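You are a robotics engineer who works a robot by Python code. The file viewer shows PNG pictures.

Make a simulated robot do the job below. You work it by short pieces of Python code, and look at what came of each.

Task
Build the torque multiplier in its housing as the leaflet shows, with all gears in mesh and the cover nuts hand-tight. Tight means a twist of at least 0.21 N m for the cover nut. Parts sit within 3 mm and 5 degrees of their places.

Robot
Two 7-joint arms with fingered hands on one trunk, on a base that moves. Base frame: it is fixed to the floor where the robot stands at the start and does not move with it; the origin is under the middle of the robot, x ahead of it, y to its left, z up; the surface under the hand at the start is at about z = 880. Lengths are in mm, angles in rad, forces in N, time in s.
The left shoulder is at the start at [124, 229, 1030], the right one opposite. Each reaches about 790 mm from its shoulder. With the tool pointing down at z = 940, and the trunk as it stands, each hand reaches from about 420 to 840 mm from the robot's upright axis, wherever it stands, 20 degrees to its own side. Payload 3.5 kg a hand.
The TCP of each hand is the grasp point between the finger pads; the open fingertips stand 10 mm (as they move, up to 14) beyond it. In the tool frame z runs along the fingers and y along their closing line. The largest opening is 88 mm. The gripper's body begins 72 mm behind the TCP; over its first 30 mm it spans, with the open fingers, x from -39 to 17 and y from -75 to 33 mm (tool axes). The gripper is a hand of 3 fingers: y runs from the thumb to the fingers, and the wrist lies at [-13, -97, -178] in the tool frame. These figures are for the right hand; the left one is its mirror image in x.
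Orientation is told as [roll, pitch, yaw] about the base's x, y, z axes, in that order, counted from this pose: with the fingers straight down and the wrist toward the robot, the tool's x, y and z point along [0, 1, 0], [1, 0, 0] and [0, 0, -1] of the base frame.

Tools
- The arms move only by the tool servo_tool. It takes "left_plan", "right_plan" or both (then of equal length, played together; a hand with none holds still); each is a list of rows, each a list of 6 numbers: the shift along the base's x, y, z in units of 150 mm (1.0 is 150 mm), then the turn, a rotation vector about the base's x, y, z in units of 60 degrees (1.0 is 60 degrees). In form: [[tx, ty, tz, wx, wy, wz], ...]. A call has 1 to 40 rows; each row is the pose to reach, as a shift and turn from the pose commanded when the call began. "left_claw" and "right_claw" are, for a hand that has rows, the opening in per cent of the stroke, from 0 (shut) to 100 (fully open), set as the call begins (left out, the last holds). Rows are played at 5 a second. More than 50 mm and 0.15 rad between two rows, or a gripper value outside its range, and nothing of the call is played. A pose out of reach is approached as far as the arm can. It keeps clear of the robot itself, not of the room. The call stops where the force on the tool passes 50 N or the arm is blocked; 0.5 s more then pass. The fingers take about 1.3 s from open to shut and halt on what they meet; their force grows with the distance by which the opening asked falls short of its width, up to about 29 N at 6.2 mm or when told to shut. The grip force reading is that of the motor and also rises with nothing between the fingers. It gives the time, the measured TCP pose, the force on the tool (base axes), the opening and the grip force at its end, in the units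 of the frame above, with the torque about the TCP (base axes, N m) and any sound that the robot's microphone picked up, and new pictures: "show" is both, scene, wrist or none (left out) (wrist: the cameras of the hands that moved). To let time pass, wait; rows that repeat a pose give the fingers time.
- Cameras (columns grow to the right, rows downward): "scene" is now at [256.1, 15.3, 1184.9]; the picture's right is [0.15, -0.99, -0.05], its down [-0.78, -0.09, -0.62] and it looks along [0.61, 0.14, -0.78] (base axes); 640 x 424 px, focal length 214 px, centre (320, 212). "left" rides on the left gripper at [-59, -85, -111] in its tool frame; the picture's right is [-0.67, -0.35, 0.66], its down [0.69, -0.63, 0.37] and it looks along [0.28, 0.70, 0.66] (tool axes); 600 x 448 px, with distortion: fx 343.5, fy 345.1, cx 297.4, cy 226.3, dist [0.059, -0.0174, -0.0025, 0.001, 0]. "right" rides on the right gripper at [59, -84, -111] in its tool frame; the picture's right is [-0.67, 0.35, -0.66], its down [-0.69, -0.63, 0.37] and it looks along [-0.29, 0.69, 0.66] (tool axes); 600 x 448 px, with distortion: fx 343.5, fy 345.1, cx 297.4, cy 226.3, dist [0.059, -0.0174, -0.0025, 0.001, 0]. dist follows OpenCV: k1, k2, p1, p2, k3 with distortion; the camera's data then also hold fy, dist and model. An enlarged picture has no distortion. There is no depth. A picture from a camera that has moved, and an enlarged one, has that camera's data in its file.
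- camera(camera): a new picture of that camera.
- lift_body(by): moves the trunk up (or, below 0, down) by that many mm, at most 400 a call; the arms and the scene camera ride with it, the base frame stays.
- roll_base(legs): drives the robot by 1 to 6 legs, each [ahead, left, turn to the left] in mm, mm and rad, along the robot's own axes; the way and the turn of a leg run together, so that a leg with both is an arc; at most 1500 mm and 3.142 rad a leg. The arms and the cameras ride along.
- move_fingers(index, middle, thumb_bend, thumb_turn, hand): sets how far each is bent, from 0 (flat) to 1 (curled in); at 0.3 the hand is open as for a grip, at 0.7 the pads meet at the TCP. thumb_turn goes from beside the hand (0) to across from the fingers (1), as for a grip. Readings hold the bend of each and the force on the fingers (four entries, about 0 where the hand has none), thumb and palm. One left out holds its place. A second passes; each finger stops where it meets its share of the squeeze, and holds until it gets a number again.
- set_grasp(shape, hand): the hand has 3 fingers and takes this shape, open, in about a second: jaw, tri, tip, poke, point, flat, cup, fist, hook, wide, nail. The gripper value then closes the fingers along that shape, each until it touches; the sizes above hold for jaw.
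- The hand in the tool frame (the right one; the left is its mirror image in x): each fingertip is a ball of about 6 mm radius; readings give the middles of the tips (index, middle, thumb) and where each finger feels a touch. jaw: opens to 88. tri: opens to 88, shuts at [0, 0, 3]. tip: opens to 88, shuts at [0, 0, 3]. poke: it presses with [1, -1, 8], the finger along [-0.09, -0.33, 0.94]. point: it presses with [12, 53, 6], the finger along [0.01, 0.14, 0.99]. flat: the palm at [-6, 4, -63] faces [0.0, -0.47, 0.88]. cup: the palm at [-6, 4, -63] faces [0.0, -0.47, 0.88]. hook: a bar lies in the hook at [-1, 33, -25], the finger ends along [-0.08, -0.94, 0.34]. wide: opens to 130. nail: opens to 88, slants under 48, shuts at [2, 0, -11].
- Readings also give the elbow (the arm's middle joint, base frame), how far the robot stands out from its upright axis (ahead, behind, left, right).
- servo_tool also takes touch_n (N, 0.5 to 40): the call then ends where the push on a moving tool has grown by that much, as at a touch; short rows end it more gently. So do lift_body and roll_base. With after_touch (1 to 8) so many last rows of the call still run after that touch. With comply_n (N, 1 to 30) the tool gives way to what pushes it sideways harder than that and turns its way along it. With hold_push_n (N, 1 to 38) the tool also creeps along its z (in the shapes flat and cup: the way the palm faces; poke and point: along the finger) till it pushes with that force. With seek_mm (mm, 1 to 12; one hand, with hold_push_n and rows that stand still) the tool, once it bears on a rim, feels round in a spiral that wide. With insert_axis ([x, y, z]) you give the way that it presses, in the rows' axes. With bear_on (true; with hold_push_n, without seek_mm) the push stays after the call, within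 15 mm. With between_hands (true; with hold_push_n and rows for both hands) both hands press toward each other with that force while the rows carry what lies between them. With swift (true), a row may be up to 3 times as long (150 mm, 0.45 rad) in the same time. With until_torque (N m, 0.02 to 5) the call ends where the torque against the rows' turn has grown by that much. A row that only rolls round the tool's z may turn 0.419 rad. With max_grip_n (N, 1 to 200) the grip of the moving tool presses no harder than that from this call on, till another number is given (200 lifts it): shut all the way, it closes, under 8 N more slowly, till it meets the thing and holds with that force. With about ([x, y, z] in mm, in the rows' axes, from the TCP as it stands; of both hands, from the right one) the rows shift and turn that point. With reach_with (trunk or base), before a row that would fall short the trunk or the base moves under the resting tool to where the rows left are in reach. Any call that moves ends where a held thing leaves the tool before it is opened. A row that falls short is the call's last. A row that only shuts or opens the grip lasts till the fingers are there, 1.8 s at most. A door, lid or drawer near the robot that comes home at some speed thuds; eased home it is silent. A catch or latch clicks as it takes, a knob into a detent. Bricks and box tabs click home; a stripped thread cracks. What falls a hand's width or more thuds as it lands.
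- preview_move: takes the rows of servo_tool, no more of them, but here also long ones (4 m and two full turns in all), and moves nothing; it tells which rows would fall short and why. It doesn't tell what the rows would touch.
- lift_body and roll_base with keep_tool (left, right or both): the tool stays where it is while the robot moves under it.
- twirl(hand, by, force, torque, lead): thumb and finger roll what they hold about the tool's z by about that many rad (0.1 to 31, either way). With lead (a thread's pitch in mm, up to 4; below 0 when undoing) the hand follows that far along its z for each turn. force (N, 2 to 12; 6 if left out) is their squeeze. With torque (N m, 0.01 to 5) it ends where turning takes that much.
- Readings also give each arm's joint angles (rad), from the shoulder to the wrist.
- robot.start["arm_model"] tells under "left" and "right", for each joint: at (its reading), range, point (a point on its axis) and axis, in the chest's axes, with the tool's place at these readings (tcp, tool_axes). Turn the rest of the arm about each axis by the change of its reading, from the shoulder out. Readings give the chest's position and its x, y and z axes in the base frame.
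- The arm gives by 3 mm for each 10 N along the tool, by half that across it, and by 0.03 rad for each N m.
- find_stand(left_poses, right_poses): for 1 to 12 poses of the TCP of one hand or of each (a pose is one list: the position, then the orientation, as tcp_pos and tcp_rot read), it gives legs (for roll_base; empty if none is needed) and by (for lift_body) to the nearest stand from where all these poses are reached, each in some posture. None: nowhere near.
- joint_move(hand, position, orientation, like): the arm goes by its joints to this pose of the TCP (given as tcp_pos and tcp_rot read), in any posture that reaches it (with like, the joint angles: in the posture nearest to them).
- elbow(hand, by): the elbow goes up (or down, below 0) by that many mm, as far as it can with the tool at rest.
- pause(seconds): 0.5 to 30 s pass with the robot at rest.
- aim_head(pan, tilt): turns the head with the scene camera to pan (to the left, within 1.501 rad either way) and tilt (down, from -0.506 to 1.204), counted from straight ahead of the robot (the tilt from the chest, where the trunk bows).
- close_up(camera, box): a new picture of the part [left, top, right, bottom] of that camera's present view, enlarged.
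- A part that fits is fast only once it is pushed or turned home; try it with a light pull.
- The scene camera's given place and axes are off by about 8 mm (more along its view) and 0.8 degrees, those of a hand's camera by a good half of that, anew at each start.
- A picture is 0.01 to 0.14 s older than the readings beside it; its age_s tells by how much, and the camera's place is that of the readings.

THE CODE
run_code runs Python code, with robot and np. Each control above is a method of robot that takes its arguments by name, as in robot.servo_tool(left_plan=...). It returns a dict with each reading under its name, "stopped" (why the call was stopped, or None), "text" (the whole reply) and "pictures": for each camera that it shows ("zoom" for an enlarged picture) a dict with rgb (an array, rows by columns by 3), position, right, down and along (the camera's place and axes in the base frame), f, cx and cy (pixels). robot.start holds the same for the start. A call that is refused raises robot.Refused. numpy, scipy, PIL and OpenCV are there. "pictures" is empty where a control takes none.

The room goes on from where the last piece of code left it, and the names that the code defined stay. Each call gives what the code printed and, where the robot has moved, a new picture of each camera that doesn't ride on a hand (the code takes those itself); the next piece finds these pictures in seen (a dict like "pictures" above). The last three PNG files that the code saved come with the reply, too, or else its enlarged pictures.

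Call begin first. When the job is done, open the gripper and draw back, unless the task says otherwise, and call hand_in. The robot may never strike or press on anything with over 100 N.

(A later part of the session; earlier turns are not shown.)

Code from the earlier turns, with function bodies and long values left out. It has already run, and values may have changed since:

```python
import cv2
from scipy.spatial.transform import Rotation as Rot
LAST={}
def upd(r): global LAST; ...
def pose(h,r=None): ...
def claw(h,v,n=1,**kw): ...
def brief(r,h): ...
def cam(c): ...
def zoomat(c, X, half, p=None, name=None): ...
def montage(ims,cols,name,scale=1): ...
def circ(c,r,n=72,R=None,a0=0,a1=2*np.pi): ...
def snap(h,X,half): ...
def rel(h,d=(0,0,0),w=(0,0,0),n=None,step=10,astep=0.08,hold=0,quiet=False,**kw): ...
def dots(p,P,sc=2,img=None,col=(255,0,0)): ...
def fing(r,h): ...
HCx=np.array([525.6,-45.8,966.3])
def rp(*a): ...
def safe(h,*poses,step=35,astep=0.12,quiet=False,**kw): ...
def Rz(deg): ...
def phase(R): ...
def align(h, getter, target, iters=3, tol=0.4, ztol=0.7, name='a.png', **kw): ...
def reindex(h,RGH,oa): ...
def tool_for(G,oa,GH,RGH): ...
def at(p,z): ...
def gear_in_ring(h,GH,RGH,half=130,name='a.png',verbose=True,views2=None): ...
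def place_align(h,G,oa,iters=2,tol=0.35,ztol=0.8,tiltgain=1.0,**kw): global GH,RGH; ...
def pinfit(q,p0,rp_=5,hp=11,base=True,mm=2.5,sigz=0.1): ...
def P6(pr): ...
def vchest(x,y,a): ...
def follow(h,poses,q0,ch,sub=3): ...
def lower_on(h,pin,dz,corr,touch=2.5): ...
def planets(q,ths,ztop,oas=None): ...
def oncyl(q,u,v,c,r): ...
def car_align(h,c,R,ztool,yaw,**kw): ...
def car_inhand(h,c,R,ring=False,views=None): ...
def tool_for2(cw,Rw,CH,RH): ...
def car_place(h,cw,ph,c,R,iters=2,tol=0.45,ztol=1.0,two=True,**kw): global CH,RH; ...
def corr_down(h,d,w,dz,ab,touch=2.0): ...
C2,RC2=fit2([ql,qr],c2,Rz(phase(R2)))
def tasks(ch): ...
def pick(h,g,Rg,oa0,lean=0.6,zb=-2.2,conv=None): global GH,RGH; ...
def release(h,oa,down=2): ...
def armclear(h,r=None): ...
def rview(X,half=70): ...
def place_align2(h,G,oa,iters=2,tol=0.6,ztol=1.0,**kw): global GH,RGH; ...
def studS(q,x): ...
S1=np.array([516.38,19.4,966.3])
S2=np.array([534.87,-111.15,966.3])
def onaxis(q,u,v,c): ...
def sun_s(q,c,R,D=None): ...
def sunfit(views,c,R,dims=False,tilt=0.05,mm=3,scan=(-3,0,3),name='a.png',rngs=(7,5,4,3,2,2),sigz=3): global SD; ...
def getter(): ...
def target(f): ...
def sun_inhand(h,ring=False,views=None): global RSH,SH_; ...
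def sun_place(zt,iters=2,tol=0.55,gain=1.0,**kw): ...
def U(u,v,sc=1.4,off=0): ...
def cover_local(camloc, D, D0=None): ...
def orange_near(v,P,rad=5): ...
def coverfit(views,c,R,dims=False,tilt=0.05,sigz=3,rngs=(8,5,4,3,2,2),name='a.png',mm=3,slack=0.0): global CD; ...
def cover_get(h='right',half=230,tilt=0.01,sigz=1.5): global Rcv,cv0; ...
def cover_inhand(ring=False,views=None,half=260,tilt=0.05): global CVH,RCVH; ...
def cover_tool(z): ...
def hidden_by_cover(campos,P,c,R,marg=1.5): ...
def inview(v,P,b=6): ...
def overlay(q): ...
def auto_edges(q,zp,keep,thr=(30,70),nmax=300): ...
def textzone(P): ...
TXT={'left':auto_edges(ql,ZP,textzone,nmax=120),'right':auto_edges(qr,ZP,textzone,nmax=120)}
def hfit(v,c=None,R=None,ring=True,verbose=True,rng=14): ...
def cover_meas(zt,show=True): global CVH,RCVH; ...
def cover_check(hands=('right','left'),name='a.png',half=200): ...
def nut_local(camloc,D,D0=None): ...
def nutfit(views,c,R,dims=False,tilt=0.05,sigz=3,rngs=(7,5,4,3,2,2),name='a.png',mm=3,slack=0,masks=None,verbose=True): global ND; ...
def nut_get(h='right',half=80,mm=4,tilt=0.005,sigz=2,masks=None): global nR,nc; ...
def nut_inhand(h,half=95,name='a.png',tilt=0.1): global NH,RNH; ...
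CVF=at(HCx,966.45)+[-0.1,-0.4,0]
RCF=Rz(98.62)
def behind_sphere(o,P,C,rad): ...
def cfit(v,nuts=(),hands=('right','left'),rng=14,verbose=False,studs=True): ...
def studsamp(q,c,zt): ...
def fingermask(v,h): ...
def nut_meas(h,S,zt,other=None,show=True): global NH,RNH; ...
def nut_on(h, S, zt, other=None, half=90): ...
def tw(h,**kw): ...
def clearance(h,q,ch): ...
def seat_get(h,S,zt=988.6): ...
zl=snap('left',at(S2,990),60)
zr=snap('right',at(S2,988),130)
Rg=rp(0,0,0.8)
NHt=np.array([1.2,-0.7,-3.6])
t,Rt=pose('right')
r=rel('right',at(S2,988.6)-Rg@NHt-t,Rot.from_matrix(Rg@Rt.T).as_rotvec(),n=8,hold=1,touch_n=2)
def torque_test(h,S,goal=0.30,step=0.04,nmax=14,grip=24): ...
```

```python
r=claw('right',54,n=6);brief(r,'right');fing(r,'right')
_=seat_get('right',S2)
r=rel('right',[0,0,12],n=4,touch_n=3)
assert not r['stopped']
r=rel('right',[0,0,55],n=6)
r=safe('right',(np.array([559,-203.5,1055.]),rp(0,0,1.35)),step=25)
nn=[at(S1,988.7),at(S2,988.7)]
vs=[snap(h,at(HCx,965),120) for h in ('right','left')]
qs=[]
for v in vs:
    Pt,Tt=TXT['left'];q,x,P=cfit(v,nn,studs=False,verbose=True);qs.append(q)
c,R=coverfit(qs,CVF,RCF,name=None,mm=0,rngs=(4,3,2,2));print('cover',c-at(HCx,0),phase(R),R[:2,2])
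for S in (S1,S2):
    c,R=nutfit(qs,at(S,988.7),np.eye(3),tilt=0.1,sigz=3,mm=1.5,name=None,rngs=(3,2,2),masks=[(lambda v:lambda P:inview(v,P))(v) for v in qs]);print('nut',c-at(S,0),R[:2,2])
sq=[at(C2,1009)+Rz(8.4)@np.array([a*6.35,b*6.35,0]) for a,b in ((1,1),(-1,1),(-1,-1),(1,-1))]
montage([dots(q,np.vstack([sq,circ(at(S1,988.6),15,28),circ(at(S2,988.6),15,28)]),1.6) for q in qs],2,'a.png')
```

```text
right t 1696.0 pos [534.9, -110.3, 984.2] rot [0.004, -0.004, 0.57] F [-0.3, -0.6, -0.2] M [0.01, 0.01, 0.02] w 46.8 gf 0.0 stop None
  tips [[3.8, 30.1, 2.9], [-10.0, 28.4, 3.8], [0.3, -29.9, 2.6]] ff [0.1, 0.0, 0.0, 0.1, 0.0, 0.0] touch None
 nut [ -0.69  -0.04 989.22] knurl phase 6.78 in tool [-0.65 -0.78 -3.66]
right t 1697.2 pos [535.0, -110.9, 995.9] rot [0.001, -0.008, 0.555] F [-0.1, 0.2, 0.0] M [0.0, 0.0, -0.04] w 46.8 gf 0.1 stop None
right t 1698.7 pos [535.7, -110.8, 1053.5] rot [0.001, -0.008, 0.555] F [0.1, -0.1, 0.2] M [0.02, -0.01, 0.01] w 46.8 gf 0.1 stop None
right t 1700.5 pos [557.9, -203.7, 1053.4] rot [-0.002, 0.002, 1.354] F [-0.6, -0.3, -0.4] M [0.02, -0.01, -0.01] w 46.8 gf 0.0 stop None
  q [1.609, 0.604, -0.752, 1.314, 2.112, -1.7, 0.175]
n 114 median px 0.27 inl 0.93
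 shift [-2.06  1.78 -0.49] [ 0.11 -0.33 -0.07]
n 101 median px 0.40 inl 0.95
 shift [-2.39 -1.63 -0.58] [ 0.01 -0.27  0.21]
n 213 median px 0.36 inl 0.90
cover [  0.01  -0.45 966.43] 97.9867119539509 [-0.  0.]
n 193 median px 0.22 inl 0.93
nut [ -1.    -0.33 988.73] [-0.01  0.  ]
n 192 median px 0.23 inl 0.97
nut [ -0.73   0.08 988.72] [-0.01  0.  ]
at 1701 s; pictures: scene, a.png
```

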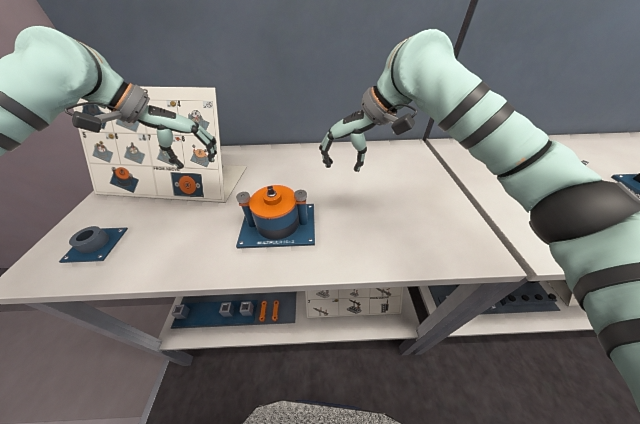

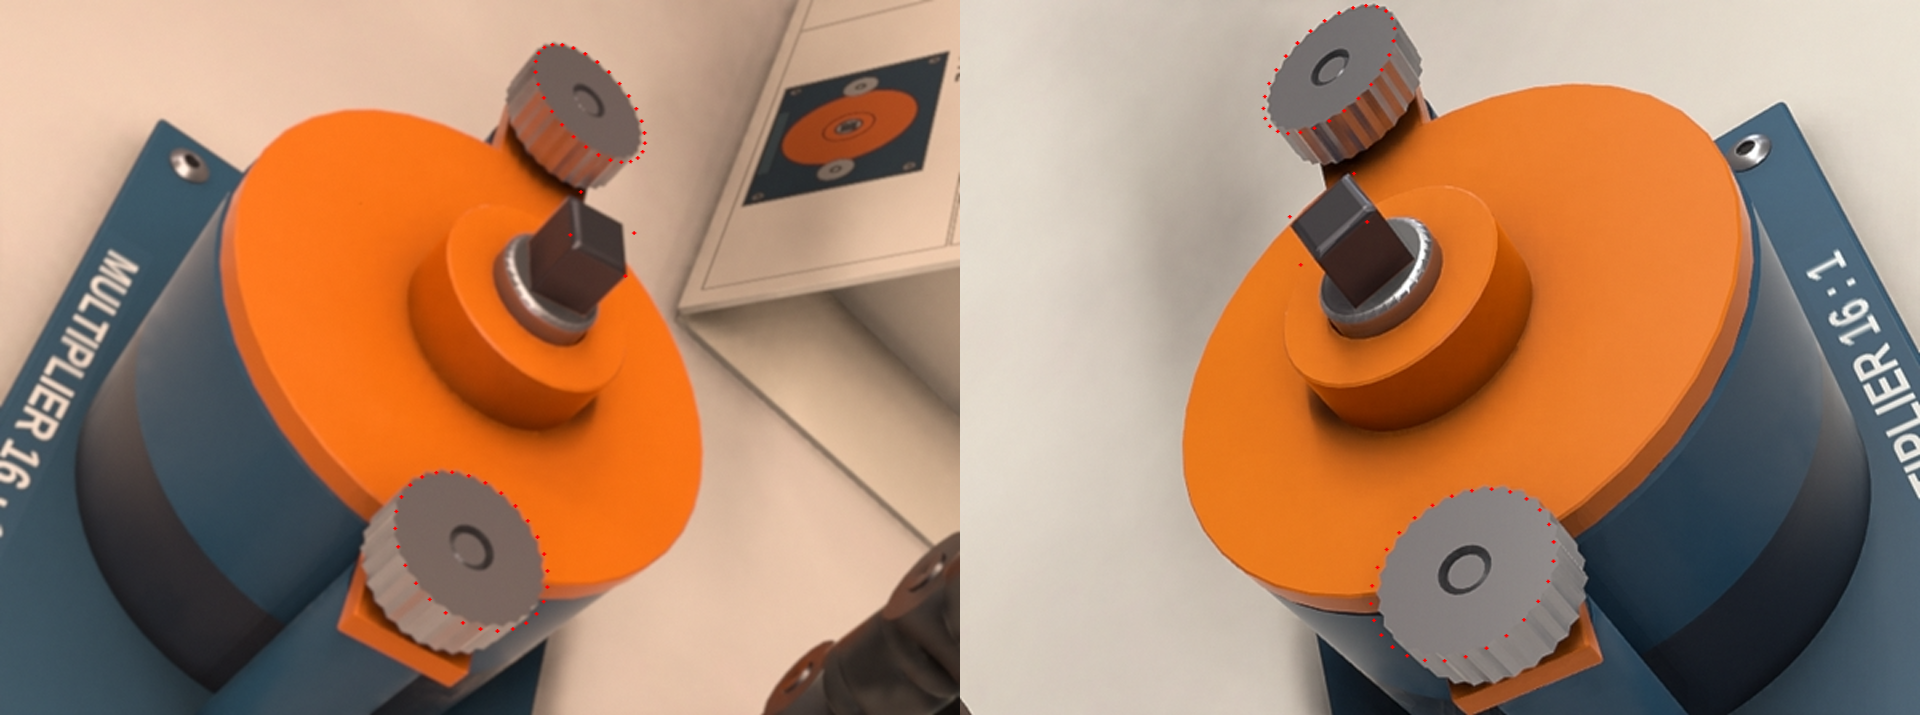

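```python
r=safe('left',(np.array([470,200,1110.]),rp(0,0,-0.6)),step=25)
r=safe('right',(np.array([520,-380,1110.]),rp(0,0,0.7)),step=25)
r=upd(robot.servo_tool(left_plan=[[0]*6]*4,right_plan=[[0]*6]*4,left_claw=100,right_claw=100));brief(r,'left');brief(r,'right')
ps=cam('scene');p0=robot.start['pictures']['scene']
montage([cv2.resize(p0['rgb'],None,fx=1.4,fy=1.4),cv2.resize(ps['rgb'],None,fx=1.4,fy=1.4)],2,'a.png')
z1=zoomat('scene',at(HCx,940),70,ps);z2=zoomat('scene',[680,340,1020],100,ps)
montage([z1,z2],2,'b.png',1.4)
```

```text
left t 1702.0 pos [469.9, 196.7, 1110.9] rot [0.0, -0.008, -0.608] F [0.5, -0.7, -0.7] M [0.02, 0.04, 0.03] w 47.2 gf 0.0 stop None
  q [1.293, 1.855, -0.777, 1.686, 2.529, -1.442, 0.072]
right t 1704.1 pos [520.4, -380.2, 1110.2] rot [0.006, -0.004, 0.699] F [0.4, 0.1, -0.9] M [-0.02, 0.01, 0.0] w 46.8 gf 0.1 stop None
  q [1.539, 1.215, -0.726, 1.799, 2.114, -1.665, 0.787]
left t 1709.9 pos [470.2, 198.0, 1111.2] rot [0.004, 0.0, -0.6] F [0.0, -0.1, 0.0] M [0.0, 0.02, -0.03] w 80.9 gf 0.1 stop None
right t 1709.9 pos [520.2, -380.2, 1110.3] rot [0.004, -0.004, 0.697] F [0.4, 0.6, -0.3] M [0.01, 0.0, -0.01] w 82.6 gf 0.1 stop None
at 1711 s; pictures: scene, a.png, b.png
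```

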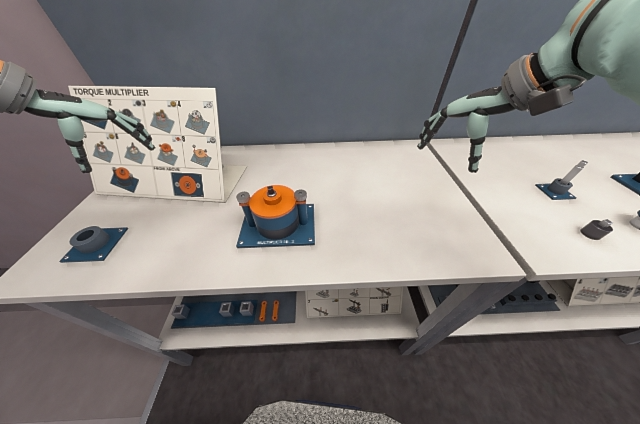

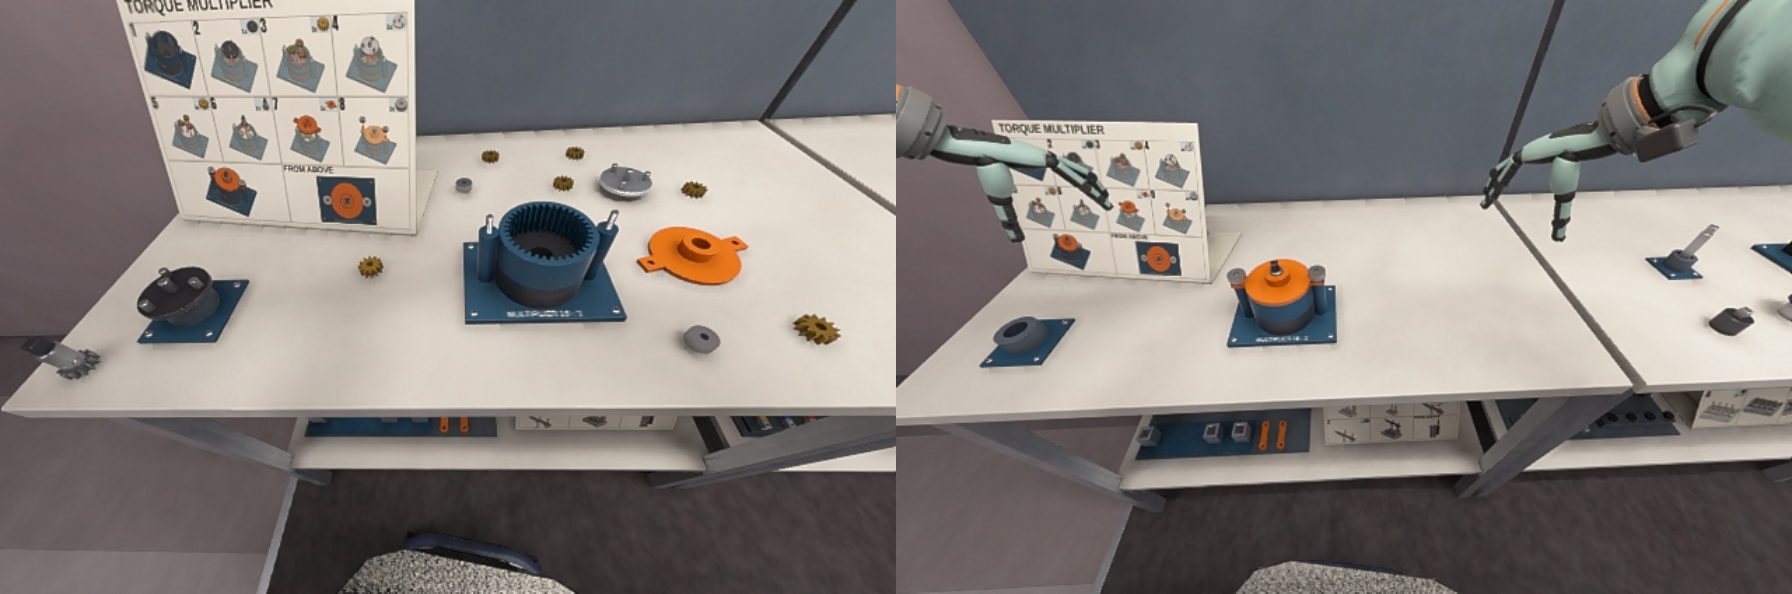

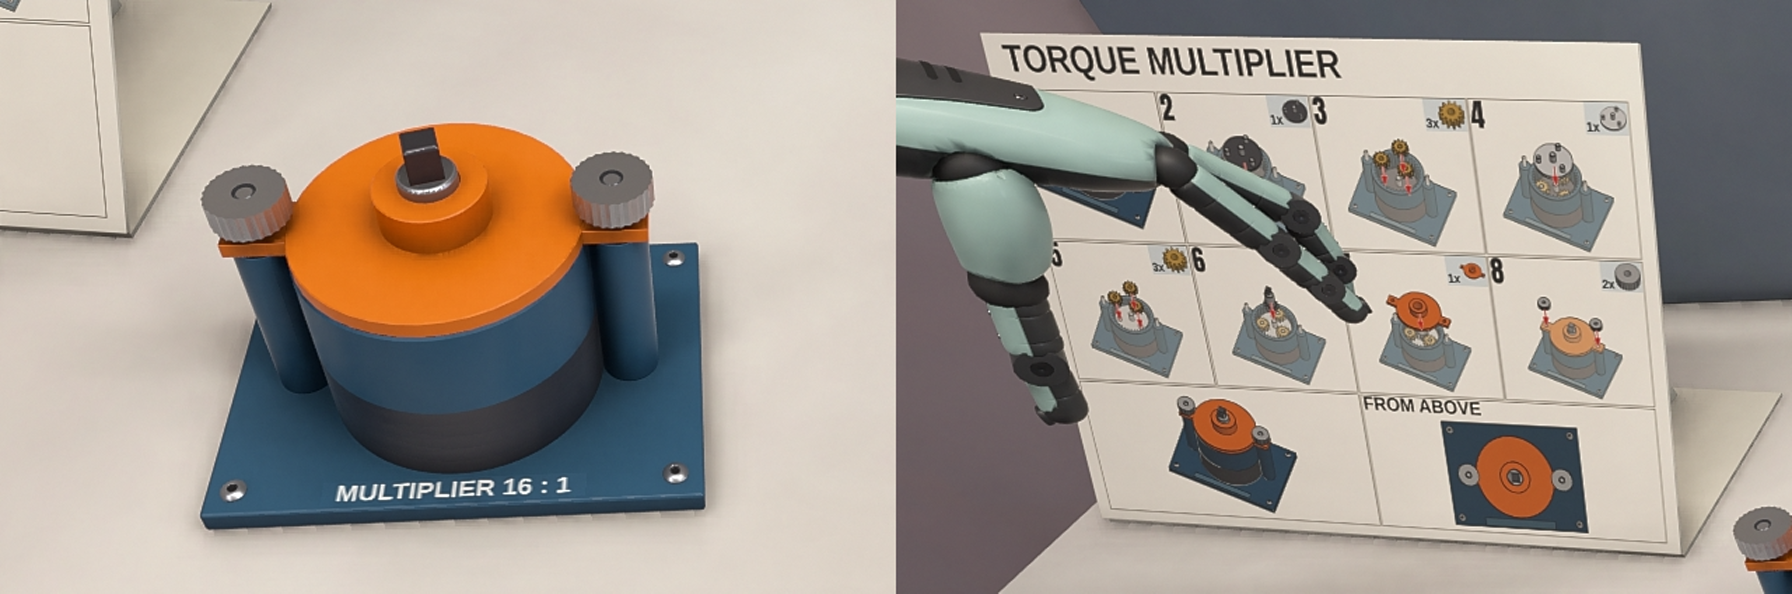

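Request:
hand_in()

```text
Handed in.
```

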